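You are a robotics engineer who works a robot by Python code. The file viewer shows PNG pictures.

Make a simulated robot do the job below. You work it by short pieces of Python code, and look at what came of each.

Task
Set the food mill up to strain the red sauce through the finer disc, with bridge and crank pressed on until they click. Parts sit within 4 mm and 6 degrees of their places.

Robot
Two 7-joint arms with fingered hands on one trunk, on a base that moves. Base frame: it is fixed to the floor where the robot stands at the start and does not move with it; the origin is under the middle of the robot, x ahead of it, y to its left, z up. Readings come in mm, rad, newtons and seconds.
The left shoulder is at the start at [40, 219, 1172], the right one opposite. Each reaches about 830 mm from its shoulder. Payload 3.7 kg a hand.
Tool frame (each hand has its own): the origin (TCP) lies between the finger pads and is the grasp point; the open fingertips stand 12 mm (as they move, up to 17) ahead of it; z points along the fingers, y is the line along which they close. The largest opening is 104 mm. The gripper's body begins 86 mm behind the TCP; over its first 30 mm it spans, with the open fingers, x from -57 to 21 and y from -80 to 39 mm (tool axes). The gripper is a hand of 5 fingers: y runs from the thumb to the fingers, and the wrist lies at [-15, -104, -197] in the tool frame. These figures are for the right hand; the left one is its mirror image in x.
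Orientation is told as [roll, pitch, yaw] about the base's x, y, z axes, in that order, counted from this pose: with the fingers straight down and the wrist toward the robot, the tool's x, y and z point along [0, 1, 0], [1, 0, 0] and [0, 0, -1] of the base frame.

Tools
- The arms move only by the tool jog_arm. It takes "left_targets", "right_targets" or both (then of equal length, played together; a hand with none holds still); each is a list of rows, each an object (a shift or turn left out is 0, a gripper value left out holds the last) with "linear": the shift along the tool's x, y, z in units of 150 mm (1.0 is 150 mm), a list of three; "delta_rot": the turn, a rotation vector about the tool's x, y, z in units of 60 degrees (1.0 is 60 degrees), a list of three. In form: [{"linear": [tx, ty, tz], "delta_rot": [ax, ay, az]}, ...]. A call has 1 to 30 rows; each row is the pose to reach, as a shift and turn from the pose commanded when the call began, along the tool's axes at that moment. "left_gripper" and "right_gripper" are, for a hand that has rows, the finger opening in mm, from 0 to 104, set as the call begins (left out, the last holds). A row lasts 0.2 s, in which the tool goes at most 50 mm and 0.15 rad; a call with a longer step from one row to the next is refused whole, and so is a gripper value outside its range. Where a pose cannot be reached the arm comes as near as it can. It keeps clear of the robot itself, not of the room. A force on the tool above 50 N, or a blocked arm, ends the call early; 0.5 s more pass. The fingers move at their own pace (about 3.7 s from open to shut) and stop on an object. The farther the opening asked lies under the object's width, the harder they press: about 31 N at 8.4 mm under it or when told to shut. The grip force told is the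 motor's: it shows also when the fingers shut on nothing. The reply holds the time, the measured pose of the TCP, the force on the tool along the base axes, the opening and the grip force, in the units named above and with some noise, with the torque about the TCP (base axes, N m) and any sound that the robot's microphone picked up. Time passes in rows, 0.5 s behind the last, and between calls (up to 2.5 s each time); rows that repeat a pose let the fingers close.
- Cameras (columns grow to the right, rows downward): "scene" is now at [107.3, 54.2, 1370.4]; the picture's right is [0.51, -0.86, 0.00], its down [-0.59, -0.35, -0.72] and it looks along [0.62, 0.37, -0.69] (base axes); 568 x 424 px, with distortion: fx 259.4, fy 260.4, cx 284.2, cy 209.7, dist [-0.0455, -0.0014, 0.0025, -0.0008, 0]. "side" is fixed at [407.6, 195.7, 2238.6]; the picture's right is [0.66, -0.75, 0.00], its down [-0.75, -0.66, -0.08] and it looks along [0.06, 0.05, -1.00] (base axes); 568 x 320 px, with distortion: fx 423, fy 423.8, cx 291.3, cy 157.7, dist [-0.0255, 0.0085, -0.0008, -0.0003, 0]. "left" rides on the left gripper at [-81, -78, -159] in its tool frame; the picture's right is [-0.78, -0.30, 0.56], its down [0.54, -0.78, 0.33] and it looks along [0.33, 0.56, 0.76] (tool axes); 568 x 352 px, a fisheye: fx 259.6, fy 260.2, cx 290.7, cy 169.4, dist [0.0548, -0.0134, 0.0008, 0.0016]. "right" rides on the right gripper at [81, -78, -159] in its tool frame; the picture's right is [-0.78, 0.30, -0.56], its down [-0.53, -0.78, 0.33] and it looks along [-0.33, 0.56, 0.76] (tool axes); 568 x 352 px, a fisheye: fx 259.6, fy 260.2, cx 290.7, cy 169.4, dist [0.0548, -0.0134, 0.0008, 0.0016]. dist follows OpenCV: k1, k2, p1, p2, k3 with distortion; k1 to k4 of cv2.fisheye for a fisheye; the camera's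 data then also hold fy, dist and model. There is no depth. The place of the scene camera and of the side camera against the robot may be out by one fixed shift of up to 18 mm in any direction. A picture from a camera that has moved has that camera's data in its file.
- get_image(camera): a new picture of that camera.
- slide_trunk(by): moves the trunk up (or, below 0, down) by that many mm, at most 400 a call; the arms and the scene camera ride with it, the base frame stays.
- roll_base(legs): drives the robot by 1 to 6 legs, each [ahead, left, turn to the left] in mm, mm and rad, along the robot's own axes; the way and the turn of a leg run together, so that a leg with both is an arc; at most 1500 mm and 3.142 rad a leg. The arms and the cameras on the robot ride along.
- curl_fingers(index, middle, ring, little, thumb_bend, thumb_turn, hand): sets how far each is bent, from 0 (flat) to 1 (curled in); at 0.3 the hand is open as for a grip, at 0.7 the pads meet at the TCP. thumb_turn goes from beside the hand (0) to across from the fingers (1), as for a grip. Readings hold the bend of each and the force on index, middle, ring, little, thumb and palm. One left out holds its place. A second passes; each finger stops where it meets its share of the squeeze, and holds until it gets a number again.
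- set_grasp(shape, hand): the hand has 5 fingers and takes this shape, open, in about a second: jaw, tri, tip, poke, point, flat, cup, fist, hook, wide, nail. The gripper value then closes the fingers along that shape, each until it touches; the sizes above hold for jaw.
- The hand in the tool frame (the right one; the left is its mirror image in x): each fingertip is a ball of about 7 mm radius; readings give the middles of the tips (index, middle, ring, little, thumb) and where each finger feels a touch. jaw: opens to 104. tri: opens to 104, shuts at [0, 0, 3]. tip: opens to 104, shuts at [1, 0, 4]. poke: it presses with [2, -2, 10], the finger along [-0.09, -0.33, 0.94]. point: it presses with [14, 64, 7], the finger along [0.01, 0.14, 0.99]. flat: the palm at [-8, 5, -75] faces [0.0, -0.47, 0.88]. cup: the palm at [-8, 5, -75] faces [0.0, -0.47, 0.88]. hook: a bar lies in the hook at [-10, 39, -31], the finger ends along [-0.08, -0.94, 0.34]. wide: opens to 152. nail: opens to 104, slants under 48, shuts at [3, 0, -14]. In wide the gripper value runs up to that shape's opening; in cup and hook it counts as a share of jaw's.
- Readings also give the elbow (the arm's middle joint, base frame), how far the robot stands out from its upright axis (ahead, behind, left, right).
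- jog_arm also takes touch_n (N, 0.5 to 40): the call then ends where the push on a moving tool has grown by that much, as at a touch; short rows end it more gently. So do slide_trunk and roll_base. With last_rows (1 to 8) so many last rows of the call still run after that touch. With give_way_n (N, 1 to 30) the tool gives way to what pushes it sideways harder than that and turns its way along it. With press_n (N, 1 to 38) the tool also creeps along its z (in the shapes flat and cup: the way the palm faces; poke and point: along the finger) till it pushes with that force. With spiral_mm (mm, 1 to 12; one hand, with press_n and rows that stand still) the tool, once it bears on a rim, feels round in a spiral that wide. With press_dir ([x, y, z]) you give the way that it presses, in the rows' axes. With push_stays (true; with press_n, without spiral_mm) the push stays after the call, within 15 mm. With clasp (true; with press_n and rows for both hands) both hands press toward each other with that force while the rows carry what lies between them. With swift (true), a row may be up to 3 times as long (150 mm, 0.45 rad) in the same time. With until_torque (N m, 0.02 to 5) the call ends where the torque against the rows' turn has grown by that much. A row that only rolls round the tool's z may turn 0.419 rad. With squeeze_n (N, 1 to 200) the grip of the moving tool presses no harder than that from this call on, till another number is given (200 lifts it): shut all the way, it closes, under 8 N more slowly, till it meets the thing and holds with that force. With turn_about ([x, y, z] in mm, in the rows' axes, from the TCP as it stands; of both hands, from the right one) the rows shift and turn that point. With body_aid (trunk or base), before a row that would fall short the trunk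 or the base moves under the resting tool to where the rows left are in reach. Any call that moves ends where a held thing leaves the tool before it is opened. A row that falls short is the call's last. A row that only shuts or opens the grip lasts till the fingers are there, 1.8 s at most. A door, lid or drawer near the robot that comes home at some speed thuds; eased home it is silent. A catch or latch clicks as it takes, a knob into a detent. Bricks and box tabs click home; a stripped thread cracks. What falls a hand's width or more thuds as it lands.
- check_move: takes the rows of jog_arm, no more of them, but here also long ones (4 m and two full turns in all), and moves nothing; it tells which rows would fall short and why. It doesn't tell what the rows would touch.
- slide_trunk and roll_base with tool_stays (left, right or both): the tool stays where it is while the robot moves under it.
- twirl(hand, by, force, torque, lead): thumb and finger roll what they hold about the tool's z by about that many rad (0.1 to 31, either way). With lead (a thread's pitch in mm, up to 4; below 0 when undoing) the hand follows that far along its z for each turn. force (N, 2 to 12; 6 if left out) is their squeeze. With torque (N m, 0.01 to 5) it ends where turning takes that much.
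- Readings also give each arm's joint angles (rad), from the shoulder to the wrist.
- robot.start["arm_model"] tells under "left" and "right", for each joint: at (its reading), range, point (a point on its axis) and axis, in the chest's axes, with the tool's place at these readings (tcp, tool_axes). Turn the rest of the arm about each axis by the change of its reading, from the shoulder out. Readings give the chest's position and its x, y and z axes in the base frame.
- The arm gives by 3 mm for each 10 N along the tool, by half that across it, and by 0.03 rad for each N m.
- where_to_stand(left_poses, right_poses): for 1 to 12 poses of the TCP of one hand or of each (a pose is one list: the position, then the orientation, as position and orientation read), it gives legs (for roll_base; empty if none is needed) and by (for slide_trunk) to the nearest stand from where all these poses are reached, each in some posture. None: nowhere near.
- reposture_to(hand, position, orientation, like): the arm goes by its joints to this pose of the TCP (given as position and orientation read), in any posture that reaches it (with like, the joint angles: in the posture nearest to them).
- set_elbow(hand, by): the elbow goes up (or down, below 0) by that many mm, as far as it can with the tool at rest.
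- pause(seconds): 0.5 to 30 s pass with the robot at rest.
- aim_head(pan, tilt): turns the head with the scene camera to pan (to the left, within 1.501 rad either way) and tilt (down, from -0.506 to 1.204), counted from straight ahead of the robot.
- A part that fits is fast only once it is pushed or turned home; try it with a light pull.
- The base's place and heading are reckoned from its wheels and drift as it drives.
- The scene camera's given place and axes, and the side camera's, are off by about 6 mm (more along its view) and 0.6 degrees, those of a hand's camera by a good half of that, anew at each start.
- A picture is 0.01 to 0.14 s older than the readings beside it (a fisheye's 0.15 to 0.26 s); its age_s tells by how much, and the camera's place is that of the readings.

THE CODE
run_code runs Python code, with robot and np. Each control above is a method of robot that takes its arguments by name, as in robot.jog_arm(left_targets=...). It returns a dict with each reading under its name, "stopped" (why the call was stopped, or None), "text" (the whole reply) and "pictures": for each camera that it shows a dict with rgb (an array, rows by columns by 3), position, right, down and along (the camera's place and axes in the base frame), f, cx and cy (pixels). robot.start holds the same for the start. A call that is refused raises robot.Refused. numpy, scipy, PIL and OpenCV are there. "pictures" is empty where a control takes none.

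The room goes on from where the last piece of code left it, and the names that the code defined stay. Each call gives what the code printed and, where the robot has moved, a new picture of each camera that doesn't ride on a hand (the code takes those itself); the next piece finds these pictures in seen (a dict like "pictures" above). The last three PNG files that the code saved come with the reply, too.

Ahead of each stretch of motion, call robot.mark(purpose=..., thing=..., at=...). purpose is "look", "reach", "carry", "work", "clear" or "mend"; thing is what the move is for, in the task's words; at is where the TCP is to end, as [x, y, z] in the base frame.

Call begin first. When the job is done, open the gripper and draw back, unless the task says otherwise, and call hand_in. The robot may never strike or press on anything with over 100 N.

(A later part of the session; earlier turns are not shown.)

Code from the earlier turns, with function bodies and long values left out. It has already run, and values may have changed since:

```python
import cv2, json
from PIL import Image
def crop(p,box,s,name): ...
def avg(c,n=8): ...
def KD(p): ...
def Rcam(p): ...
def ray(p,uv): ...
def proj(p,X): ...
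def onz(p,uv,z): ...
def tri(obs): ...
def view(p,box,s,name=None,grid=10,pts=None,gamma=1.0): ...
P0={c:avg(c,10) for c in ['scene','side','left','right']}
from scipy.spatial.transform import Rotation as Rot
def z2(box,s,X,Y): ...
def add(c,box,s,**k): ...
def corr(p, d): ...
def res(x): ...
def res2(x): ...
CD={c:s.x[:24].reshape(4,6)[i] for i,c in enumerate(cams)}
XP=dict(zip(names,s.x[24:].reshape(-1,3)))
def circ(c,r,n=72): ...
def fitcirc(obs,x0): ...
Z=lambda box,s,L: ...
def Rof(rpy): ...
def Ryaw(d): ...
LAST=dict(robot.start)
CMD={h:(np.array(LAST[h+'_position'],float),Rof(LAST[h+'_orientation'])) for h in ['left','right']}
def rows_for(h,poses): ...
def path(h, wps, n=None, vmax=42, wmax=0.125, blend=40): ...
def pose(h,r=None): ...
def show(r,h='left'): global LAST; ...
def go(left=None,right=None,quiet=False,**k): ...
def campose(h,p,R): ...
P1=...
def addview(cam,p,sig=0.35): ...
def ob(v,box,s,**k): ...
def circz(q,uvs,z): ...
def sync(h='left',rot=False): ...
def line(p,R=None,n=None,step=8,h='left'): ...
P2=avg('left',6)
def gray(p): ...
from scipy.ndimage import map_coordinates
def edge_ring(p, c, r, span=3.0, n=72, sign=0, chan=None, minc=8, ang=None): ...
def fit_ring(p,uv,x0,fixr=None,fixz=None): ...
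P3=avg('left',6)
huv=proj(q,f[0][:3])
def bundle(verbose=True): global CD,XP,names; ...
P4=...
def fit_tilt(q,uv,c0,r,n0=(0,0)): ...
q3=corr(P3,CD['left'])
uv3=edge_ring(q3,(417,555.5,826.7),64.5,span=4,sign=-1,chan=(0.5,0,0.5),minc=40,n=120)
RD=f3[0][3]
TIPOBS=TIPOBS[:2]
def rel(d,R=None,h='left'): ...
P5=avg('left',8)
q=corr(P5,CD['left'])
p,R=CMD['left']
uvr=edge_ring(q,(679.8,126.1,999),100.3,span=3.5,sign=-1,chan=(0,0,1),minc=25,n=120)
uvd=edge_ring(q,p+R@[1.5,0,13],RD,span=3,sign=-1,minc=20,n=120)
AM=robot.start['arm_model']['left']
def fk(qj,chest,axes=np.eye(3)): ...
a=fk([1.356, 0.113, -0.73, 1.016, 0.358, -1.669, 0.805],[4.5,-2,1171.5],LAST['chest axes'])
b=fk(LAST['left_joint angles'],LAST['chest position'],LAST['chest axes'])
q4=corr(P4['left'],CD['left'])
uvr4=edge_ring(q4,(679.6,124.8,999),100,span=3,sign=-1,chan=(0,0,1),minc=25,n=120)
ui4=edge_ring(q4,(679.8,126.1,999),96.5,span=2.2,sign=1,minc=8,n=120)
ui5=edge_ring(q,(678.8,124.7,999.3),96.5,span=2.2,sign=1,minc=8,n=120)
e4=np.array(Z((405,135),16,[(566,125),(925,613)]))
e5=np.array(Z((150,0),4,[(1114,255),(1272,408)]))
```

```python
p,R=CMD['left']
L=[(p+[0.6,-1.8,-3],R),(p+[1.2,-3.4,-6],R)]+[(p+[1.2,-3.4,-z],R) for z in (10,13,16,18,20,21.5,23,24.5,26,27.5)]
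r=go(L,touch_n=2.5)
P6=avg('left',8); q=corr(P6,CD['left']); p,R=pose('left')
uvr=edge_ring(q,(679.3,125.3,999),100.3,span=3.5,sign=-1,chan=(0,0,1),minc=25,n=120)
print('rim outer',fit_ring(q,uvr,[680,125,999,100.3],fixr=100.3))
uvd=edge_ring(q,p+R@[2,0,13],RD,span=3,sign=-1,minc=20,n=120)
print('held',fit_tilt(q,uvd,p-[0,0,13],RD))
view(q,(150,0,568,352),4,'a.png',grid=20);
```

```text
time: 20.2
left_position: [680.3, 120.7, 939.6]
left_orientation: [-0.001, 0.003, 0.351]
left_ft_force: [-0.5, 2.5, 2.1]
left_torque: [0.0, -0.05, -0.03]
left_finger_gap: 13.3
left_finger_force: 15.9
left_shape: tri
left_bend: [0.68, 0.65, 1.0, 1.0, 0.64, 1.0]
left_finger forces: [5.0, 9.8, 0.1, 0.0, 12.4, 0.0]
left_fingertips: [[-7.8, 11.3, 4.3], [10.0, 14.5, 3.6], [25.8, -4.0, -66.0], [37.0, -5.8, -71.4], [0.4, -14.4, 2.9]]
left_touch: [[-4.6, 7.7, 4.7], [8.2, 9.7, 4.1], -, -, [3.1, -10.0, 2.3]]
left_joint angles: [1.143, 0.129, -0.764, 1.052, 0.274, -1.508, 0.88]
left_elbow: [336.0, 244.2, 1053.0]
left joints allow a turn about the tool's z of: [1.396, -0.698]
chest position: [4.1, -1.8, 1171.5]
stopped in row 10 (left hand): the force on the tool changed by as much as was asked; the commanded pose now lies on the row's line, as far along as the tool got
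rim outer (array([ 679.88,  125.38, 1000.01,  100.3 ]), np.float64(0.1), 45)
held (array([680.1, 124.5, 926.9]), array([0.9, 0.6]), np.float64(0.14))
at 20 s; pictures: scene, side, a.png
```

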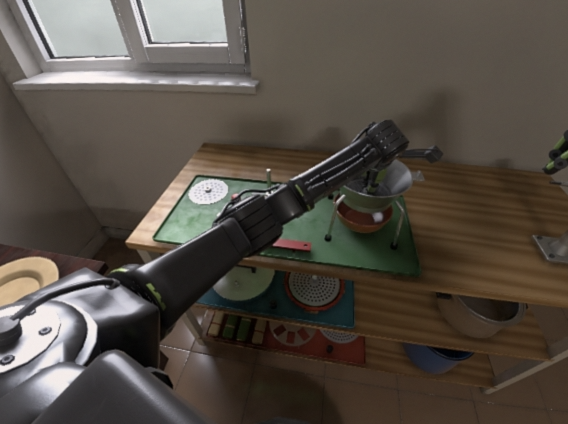

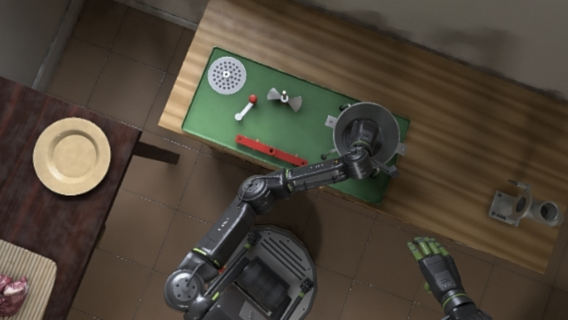

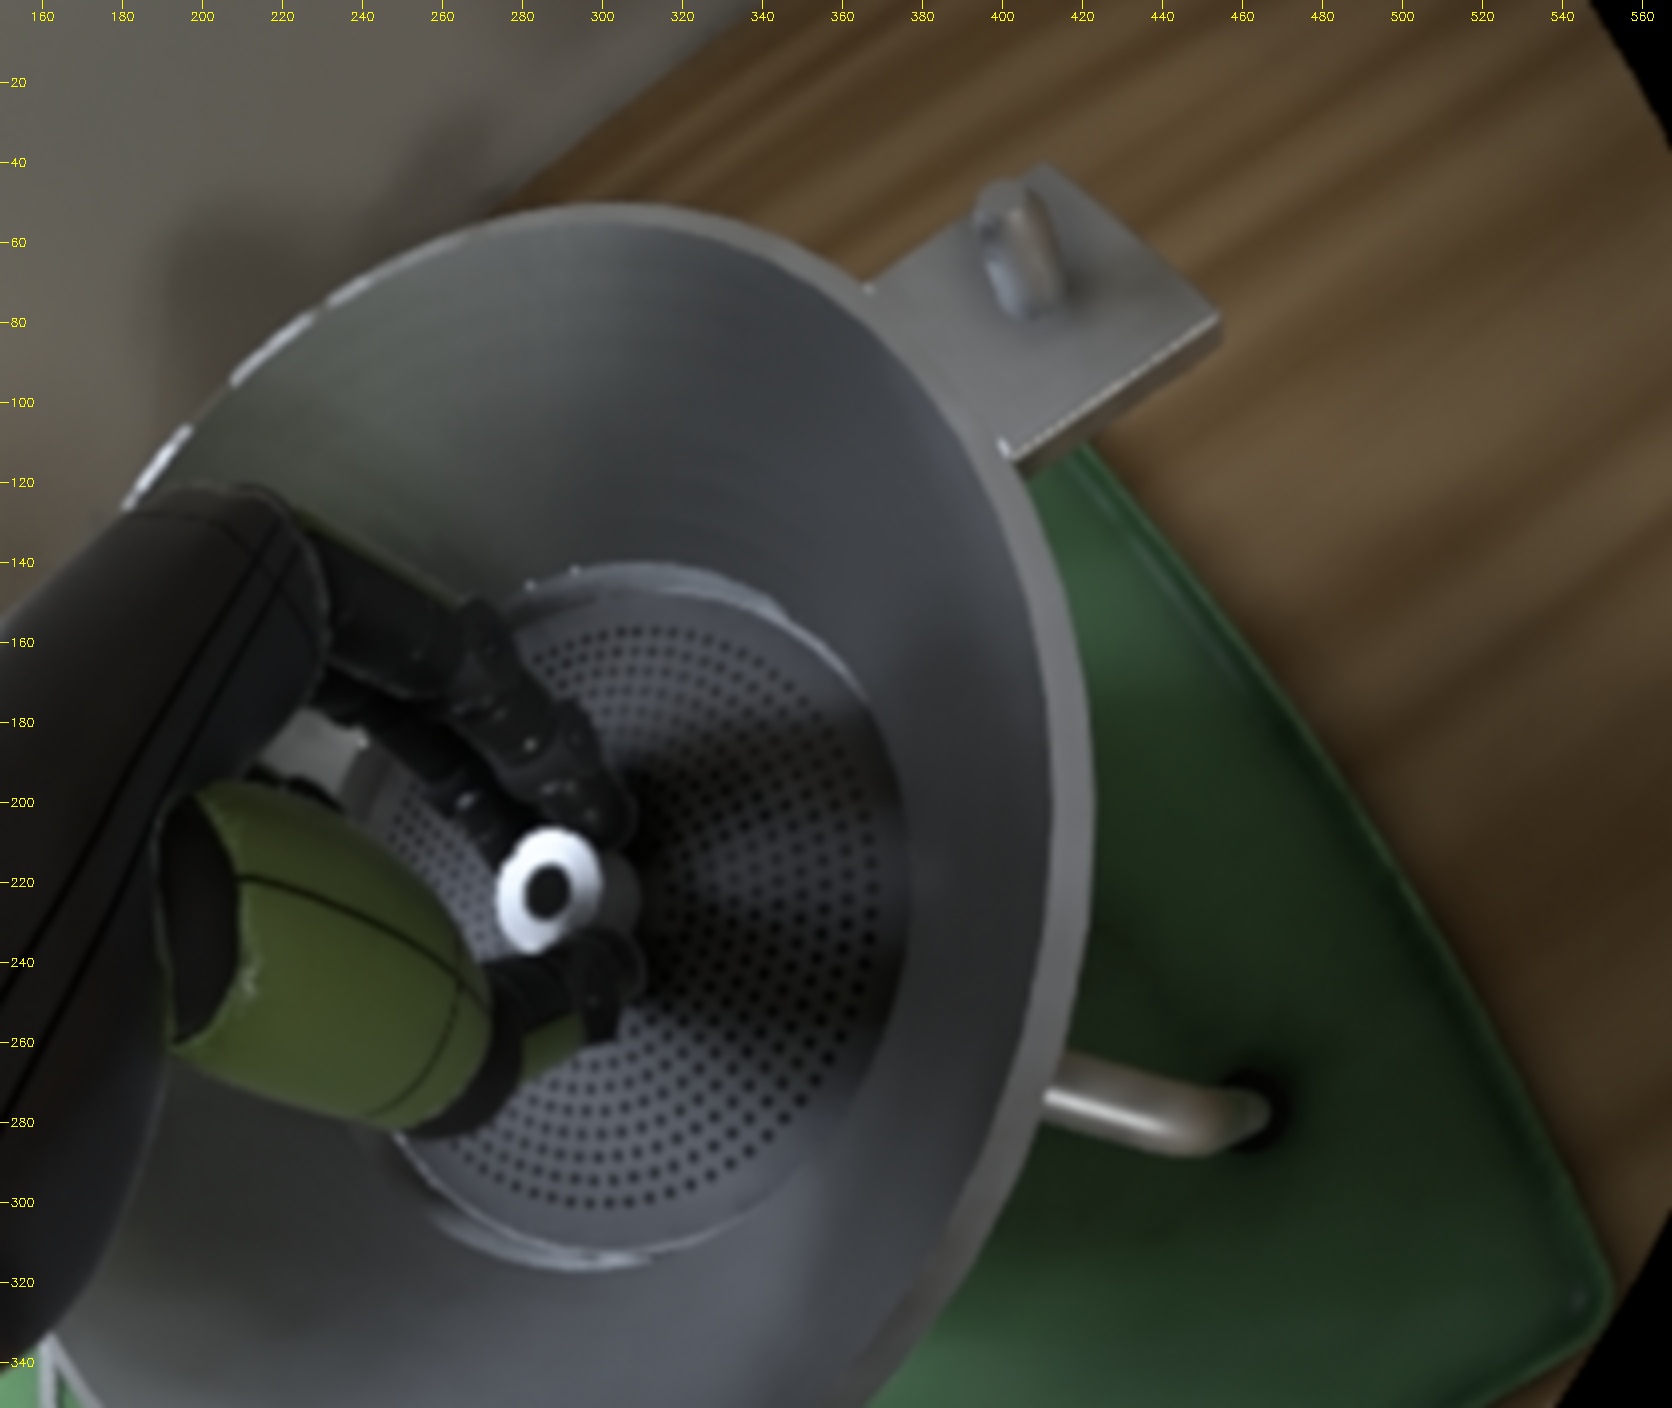

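```python
robot.mark(purpose='clear',thing='finer disc',at=[680,130,1050])
p,R=CMD['left']
L=[(p+[0,0.8,0],R)]*3+path('left',[(p+[0,2,60],R),((678,135,1050),R)],vmax=32)
r=go(L,left_gripper=38)
P7={c:avg(c,8) for c in ['left','right']}; q=corr(P7['left'],CD['left'])
uvr=edge_ring(q,(679.3,125.3,999),100.3,span=3.5,sign=-1,chan=(0,0,1),minc=25,n=120)
fr=fit_ring(q,uvr,[680,125,999,100.3],fixr=100.3); print('rim outer',fr)
uv=edge_ring(q,(679.5,125,941),4.8,span=3.5,sign=1)
for z in (939,941,943): print(fit_ring(q,uv,[680,125,z,5],fixz=z))
view(q,(150,0,568,352),4,'a.png',grid=20);
view(P7['right'],(200,0,400,180),5,'b.png',grid=20);
```

```text
time: 23.2
left_position: [677.3, 134.8, 1051.4]
left_orientation: [-0.002, 0.003, 0.35]
left_ft_force: [0.2, -0.1, 0.5]
left_torque: [0.05, 0.02, 0.0]
left_finger_gap: 38.6
left_finger_force: 0.1
left_shape: tri
left_bend: [0.55, 0.55, 0.95, 0.97, 0.55, 1.0]
left_finger forces: [0.0, 0.0, 0.0, 0.1, 0.0, 0.1]
left_fingertips: [[-9.4, 25.7, 4.3], [9.3, 25.7, 4.1], [25.3, -7.3, -54.9], [36.3, -9.3, -62.4], [0.4, -27.3, 3.2]]
left_joint angles: [1.326, 0.131, -0.689, 1.056, 0.332, -1.682, 0.78]
left_elbow: [351.1, 249.4, 1112.9]
left joints allow a turn about the tool's z of: [1.396, -0.698]
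chest position: [4.2, -2.0, 1171.5]
rim outer (array([679.29, 125.58, 997.51, 100.3 ]), np.float64(0.29), 64)
(array([681.21, 127.08, 939.  ,   4.9 ]), np.float64(0.07), 72)
(array([680.9 , 126.39, 941.  ,   4.87]), np.float64(0.07), 72)
(array([680.59, 125.69, 943.  ,   4.83]), np.float64(0.07), 72)
at 23 s; pictures: scene, side, a.png, b.png
```

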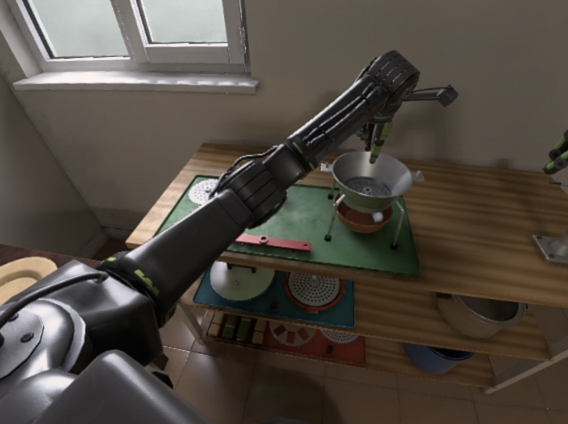

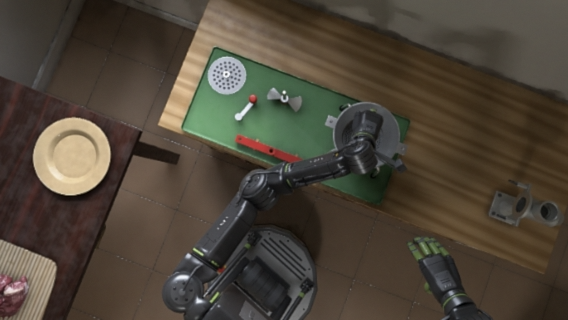

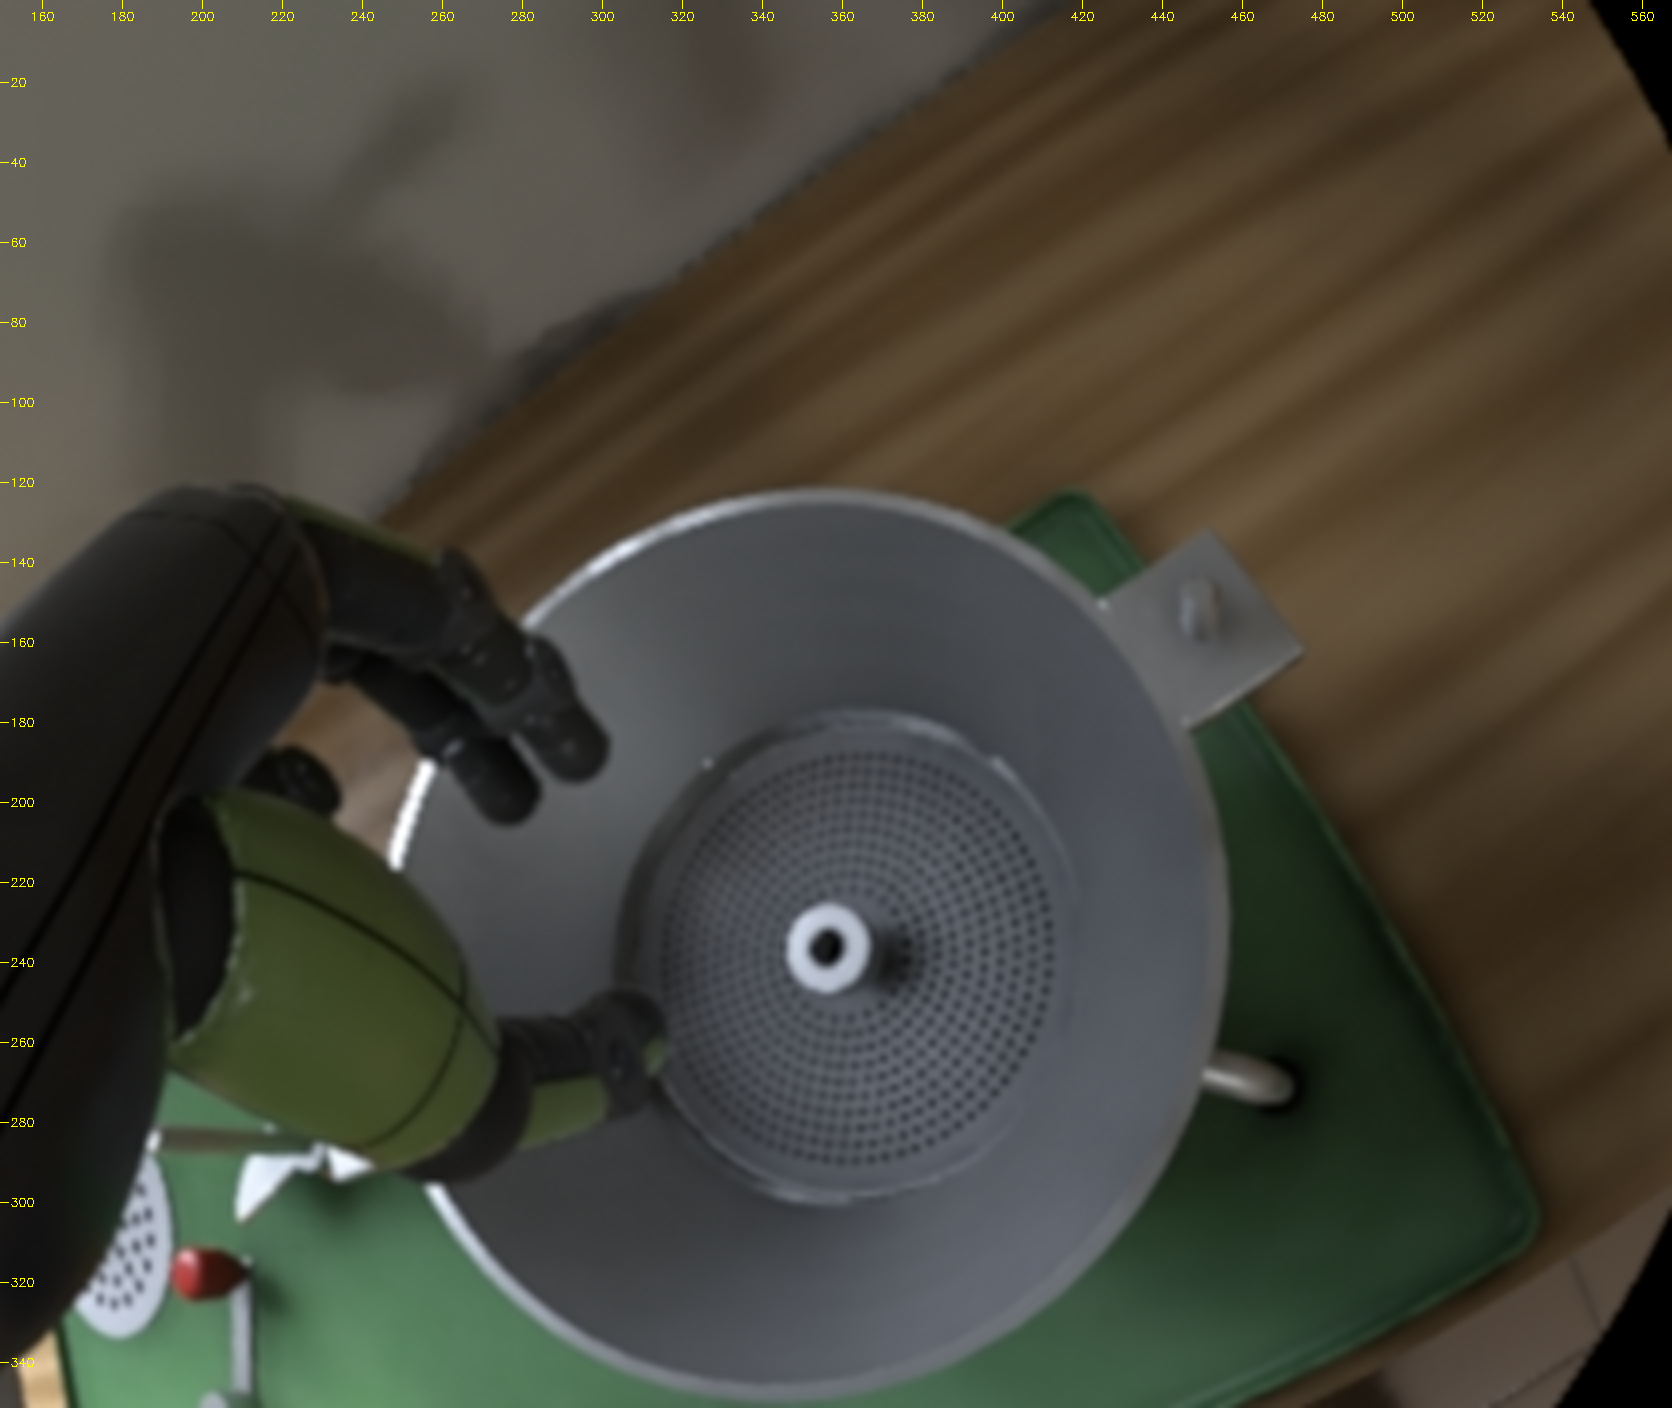

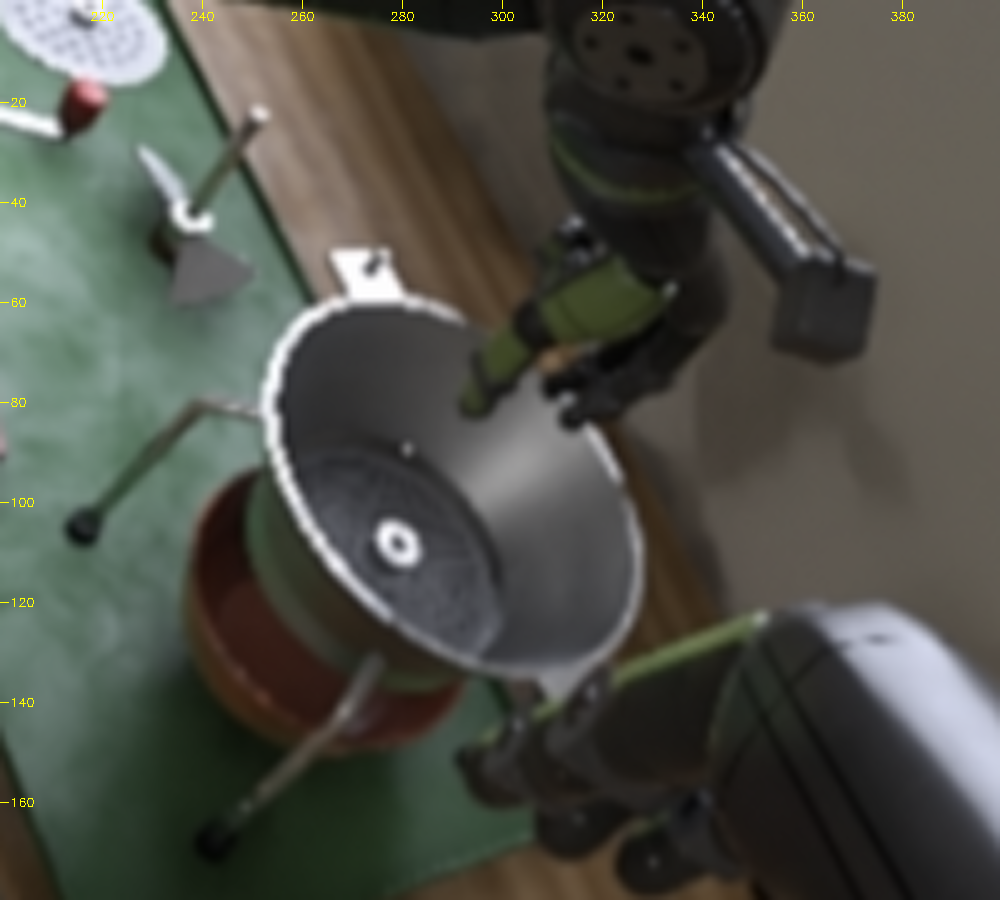

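```python
MC=np.array([679.5,125.3,999.0])
def anchor(P,verbose=True,excl=None):
    # shift the left camera's pose so that the mill's rim lies at MC
    q=corr(P,CD['left'])
    for it in range(2):
        uo=edge_ring(q,MC,100.3,span=3.5 if it==0 else 1.8,sign=-1,chan=(0,0,1),minc=20,n=180)
        f=fit_ring(q,uo,[*MC,100.3],fixr=100.3); q['position']=q['position']+MC-f[0][:3]
        if it==0 and verbose: print('rim seen at',f)
    ui=edge_ring(q,MC,96.3,span=1.6,sign=1,minc=7,n=180); fi=fit_ring(q,ui,[*MC,96.2],fixr=96.2)
    if verbose: print(' outer',f,'inner',fi)
    q['position']=q['position']+(MC-fi[0][:3])*0.5
    return q
q7=anchor(P7['left'])
def dots(q,c,r,z):
    g=gray(q); b=cv2.GaussianBlur(g,(0,0),2.5)-cv2.GaussianBlur(g,(0,0),0.6)
    t=np.linspace(0,2*np.pi,720,endpoint=False); rs=np.linspace(r-2,r+2,21); out=[]
    for k in range(36):
        tt=t[k*20:(k+1)*20]; X=np.array([[c[0]+rr*np.cos(a),c[1]+rr*np.sin(a),z] for rr in rs for a in tt])
        uv=proj(q,X); v=map_coordinates(b,[uv[:,1],uv[:,0]],order=3).reshape(21,20).mean(1); i=np.argmax(v)
        if 0<i<20: out.append(uv.reshape(21,20,2)[i,10])
    return np.array(out)
u3=dots(q3,(416.4,555.3),56.3,826.7); f=fit_ring(q3,u3,[416,555,826.7,56],fixz=826.7); print(f)
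u7=dots(q7,(680.5,125.5),f[0][3],926); print('disc in mill',fit_tilt(q7,u7,(680,125,926),f[0][3]))
uv=edge_ring(q7,(680,125.5,941),11,span=3,sign=-1); 
for z in (939,941,943): print(fit_ring(q7,uv,[680,125,z,11],fixz=z))
robot.mark(purpose='reach',thing='paddle of the food mill',at=[623,403.5,908])
L=path('left',[((628,380,1045),Ryaw(20)),((623,403.5,985),Ryaw(20))])
c=robot.check_move(left_targets=rows_for('left',L))['text']; print(len(L),c[:60])
if c.startswith('every row'):
    r=go(L)
    P8={c:avg(c,10) for c in ['left']}; q=corr(P8['left'],CD['left'])
    view(q,(270,150,440,320),8,'a.png',pts=proj(q,np.array([XP['shaft'],XP['phub']])))
    view(q,(150,0,568,352),3,'b.png',grid=20)
```

```text
rim seen at (array([679.48, 125.42, 997.34, 100.3 ]), np.float64(0.44), 95)
 outer (array([679.1 , 125.62, 998.18, 100.3 ]), np.float64(0.24), 59) inner (array([677.45, 127.79, 995.42,  96.2 ]), np.float64(0.19), 27)
(array([416.38, 555.57, 826.7 ,  55.59]), np.float64(0.08), 28)
disc in mill (array([681.1, 124.3, 928.7]), array([ 4.5, -2.9]), np.float64(0.16))
(array([683.18, 126.69, 939.  ,  11.86]), np.float64(0.08), 54)
(array([682.87, 125.99, 941.  ,  11.77]), np.float64(0.08), 54)
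(array([682.56, 125.29, 943.  ,  11.69]), np.float64(0.08), 54)
10 every row is in reach
left fingertips at the last pose, as n
time: 26.2
left_position: [622.1, 402.7, 984.7]
left_orientation: [-0.002, 0.003, 0.351]
left_ft_force: [-0.3, -0.4, 0.0]
left_torque: [-0.02, 0.01, 0.0]
left_finger_gap: 38.6
left_finger_force: 0.1
left_shape: tri
left_bend: [0.55, 0.55, 0.95, 0.97, 0.55, 1.0]
left_finger forces: [0.0, 0.1, 0.0, 0.1, 0.0, 0.0]
left_fingertips: [[-9.4, 25.7, 4.3], [9.3, 25.7, 4.1], [25.3, -7.3, -54.9], [36.3, -9.3, -62.4], [0.4, -27.3, 3.2]]
left_joint angles: [0.993, 0.707, -0.456, 1.339, 0.581, -1.51, 0.482]
left_elbow: [258.9, 417.3, 1053.3]
left joints allow a turn about the tool's z of: [1.222, -1.571]
chest position: [2.7, -0.2, 1172.3]
at 26 s; pictures: scene, side, a.png, b.png
```

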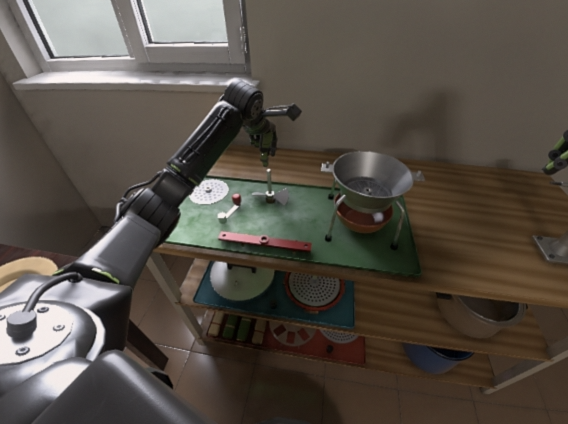

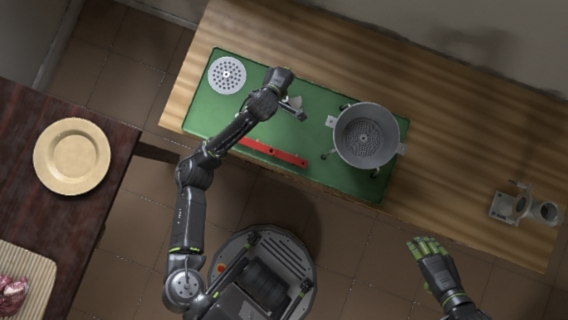

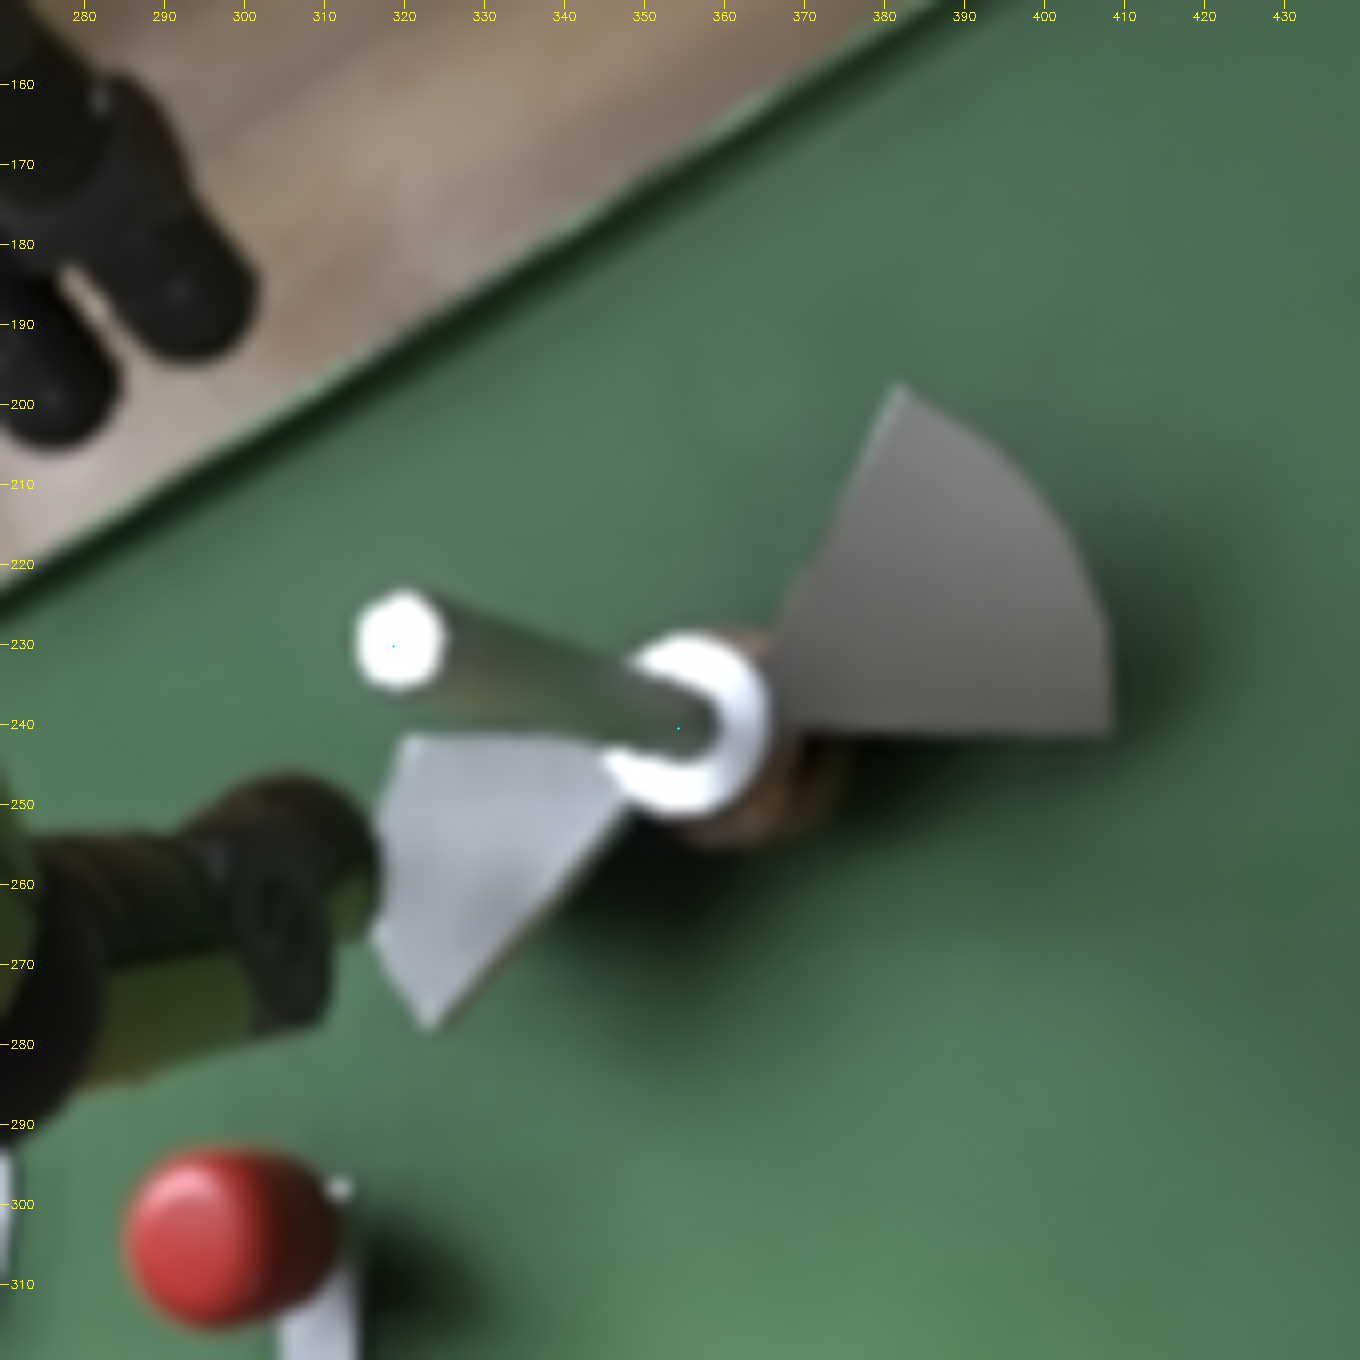

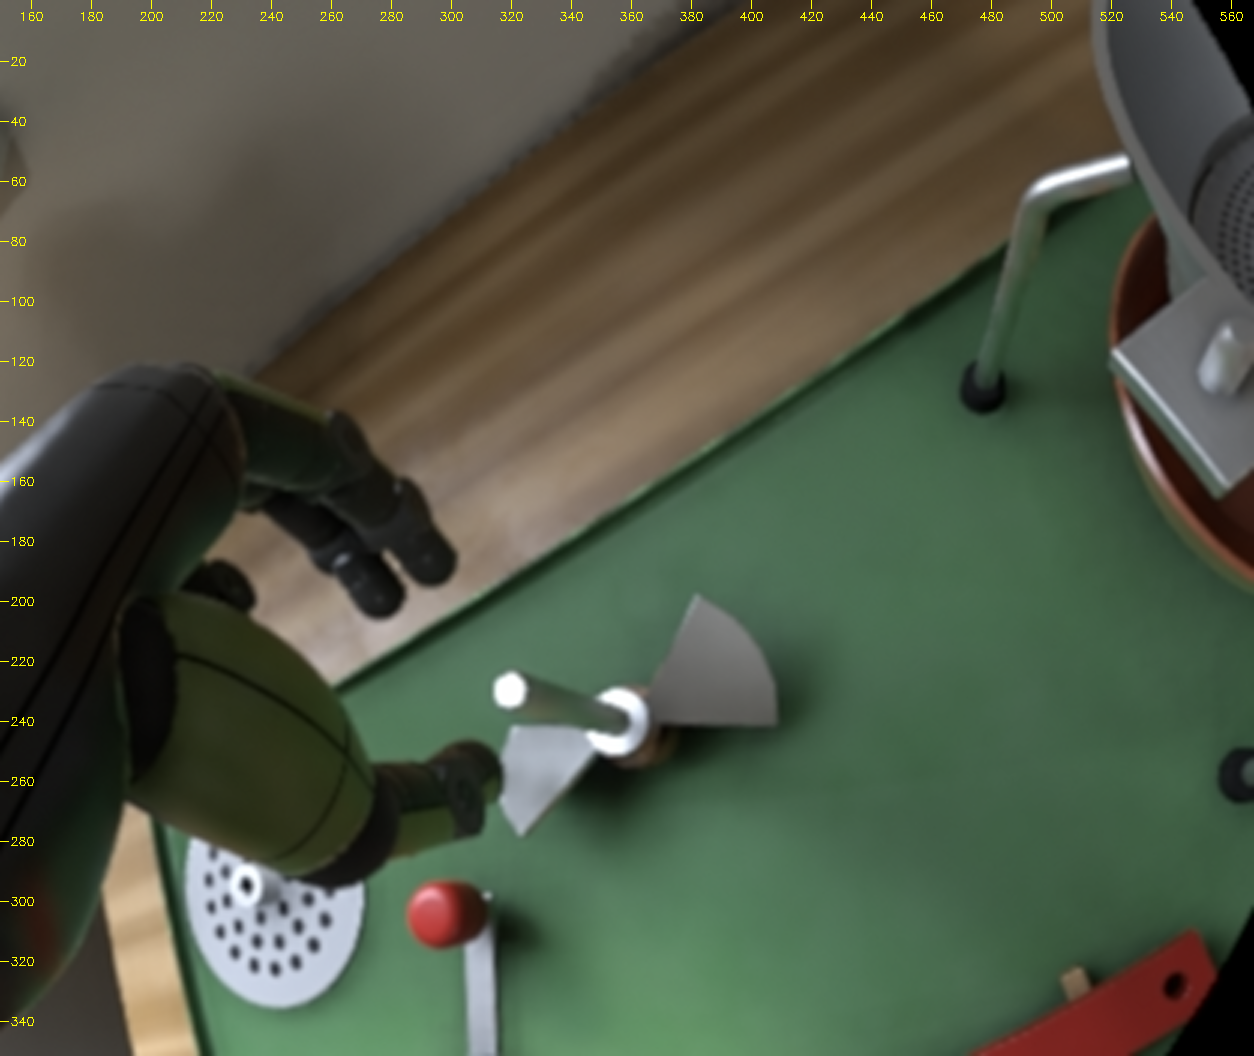

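```python
def samp(p,uv):
    im=p['f64']; return np.array([map_coordinates(im[...,k],[uv[:,1],uv[:,0]],order=1) for k in range(3)]).T
def half_ring(p,c,r,din=2.0,dout=2.5,n=180,minc=20,ang=None):
    out=[]; rs=np.linspace(r-din,r+dout,37); H,W=p['f64'].shape[:2]
    for a in (np.linspace(0,2*np.pi,n,endpoint=False) if ang is None else np.radians(ang)):
        uv=proj(p,np.array(c)+np.c_[rs*np.cos(a),rs*np.sin(a),0*rs])
        if uv.min()<1 or uv[:,0].max()>W-2 or uv[:,1].max()>H-2: continue
        v=samp(p,uv); d=v[0]-v[-1]
        if np.linalg.norm(d)<minc: continue
        t=(v-v[-1])@d/(d@d); i=np.where(t>0.5)[0].max()
        if t.min()<-0.25 or t.max()>1.4: continue
        out.append(uv[i]+(uv[i+1]-uv[i])*(t[i]-0.5)/(t[i]-t[i+1]))
    return np.array(out)
HANDMASK=np.zeros((352,568),np.uint8); cv2.fillPoly(HANDMASK,[np.array([(0,230),(180,115),(225,118),(272,135),(308,180),(312,210),(322,262),(312,286),(262,302),(195,275),(150,352),(0,352)],np.int32)],1)
def unmasked(uv): return uv[HANDMASK[uv[:,1].astype(int),uv[:,0].astype(int)]==0]
def anchor(P,verbose=True):
    q=corr(P,CD['left']); p0=q['position'].copy()
    for it in range(6):
        uo=unmasked(half_ring(q,MC,100.3,dout=3.5 if it<2 else 2.2))
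        f=fit_ring(q,uo,[*MC,100.3],fixr=100.3); q['position']=q['position']+MC-f[0][:3]
    q['shift']=q['position']-p0; q['uo']=uo
    if verbose: print('anchor shift',np.round(q['shift'],1),f[1:])
    return q
QA={}
for k,PP in (('4',P4['left']),('5',P5),('6',P6),('7',P7['left'])): QA[k]=anchor(PP)
q7=QA['7']
from scipy.ndimage import maximum_filter
def dotpts(q,c,r,dr=1.6):
    g=cv2.resize(gray(q),None,fx=4,fy=4,interpolation=cv2.INTER_CUBIC); b=cv2.GaussianBlur(g,(0,0),8)-cv2.GaussianBlur(g,(0,0),2)
    ys,xs=np.where((b==maximum_filter(b,9))&(b>4)); uv=(np.c_[xs,ys]+0.5)/4-0.5; uv=unmasked(uv)
    X=onz(q,uv,c[2]); return uv[np.abs(np.hypot(X[:,0]-c[0],X[:,1]-c[1])-r)<dr]
u3=dotpts(q3,(416.4,555.4,826.7),55.6); f=fit_ring(q3,u3,[416,555,826.7,56],fixz=826.7); print(f); RDOT=f[0][3]
for k in '67':
    u=dotpts(QA[k],(680,125,925.5),RDOT,2.0); print(k,'disc in mill',fit_ring(QA[k],u,[680,125,926,RDOT],fixr=RDOT),fit_tilt(QA[k],u,(680,125,926),RDOT))
uv=half_ring(q7,(680.5,125.5,941),11,din=3,dout=3)
for z in (939,941,943): print(fit_ring(q7,uv,[680,125,z,11],fixz=z))
# hub height on the table
for z in (841,842,843,844): print(z,onz(q3,huv,z))
print('ear corners',onz(QA['4'],e4,999),onz(QA['5'],e5,999),onz(QA['6'],np.array(Z((150,0),4,[(1046,162),(1222,315)])),999),onz(q7,np.array(Z((150,0),4,[(1210,528),(1304,649)])),999))
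print('post R top',tri([(QA['4'],z2((405,135),16,512,395)),(QA['5'],z2((150,0),4,1087,305)),(QA['6'],z2((150,0),4,1001,200)),(q7,z2((150,0),4,1196,591))]))
q=corr(P8['left'],CD['left'])
print('shaft',onz(q,z2((270,150),8,400,640),942.7),'hub',fit_ring(q,np.array(Z((270,150),8,[(688,632),(770,722),(680,817),(620,790),(640,650),(748,657),(745,790)])),[623,403,855.7,12],fixz=855.7))
print('tcp from cam',P8['left']['position']-Ryaw(20.1)@[-82.9,-77.8,-157.9])
```

```text
anchor shift [-0.4 -0.9 -0. ] (np.float64(0.05), 109)
anchor shift [ 0.8  0.5 -0.4] (np.float64(0.09), 85)
anchor shift [-0.2 -0.2 -1.2] (np.float64(0.07), 69)
anchor shift [-1.   0.2 -1.2] (np.float64(0.34), 91)
(array([416.39, 555.57, 826.7 ,  55.55]), np.float64(0.08), 46)
6 disc in mill (array([679.68, 124.3 , 925.63,  55.55]), np.float64(0.05), 46) (array([679.7, 124.3, 925.6]), array([0. , 0.1]), np.float64(0.05))
7 disc in mill (array([679.  , 124.67, 931.2 ,  55.55]), np.float64(0.08), 61) (array([679. , 124.7, 931.1]), array([-0.2,  0.2]), np.float64(0.08))
(array([680.01, 126.77, 939.  ,  11.56]), np.float64(0.1), 180)
(array([679.7 , 126.07, 941.  ,  11.47]), np.float64(0.1), 180)
(array([679.39, 125.38, 943.  ,  11.38]), np.float64(0.1), 180)
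841 [416.6117843  555.50407072 841.        ]
842 [416.34914128 554.82829326 842.        ]
843 [416.08649827 554.1525158  843.        ]
844 [415.82385526 553.47673833 844.        ]
ear corners [[738.79062267  12.77159479 999.        ]
 [708.84486872   1.49139083 999.        ]] [[737.9618616   12.46871321 999.        ]
 [708.38389549   1.26979466 999.        ]] [[737.79168962  12.42811004 999.        ]
 [708.72507455   1.40573145 999.        ]] [[740.26110777  12.06957185 999.        ]
 [710.25653276   0.96912533 999.        ]]
post R top (array([ 720.91915609,   19.40435441, 1011.9607128 ]), [array([-0.4, -1.2]), array([-0.4, -0.2]), array([-0.1,  0.3]), array([0.7, 1.2])])
shaft [623.57805824 402.65327589 942.7       ] hub (array([623.43, 402.6 , 855.7 ,  13.11]), np.float64(0.07), 7)
tcp from cam [622.97214413 403.28763774 985.3       ]
at 26 s; pictures: none, as the robot has not moved
```

```python
X=onz(q7,q7['uo'],999); a=np.degrees(np.arctan2(X[:,1]-MC[1],X[:,0]-MC[0])); rr=np.hypot(*(X-MC)[:,:2].T)
print(np.c_[a,rr][::4].round(1).tolist())
print(fit_tilt(q7,q7['uo'],MC,100.3), P7['left']['age_s'],P4['left']['age_s'])
u=dotpts(q7,(680,125,925.5),RDOT,2.0)
view(q7,(230,110,490,352),5,'a.png',grid=20,pts=list(q7['uo'])+list(u))
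S8={c:avg(c,10) for c in ['side','scene','right']}
Image.fromarray(np.hstack([view(P0['side'],(310,90,420,190),7,gamma=0.7),view(S8['side'],(310,90,420,190),7,gamma=0.7)])).save('b.png')
Image.fromarray(np.hstack([view(S8['right'],(240,40,340,150),8,gamma=0.7),view(S8['scene'],(315,135,435,245),8,gamma=0.7)])).save('c.png')
```

```text
[[0.0, 99.7], [8.0, 100.2], [16.0, 100.5], [24.0, 100.7], [132.0, 100.4], [140.0, 100.2], [148.0, 99.7], [156.0, 99.5], [-168.0, 101.4], [-160.0, 101.1], [-152.0, 100.7], [-144.0, 100.6], [-136.0, 100.4], [-128.0, 100.3], [-120.0, 100.3], [-112.0, 100.2], [-104.0, 100.0], [-96.0, 100.1], [-88.0, 100.2], [-80.0, 100.4], [-54.0, 101.1], [-46.0, 101.6], [-6.0, 99.4]]
(array([ 679.2,  125.6, 1000.9]), array([0.1, 2.3]), np.float64(0.11)) 0.218 0.238
at 26 s; pictures: a.png, b.png, c.png
```

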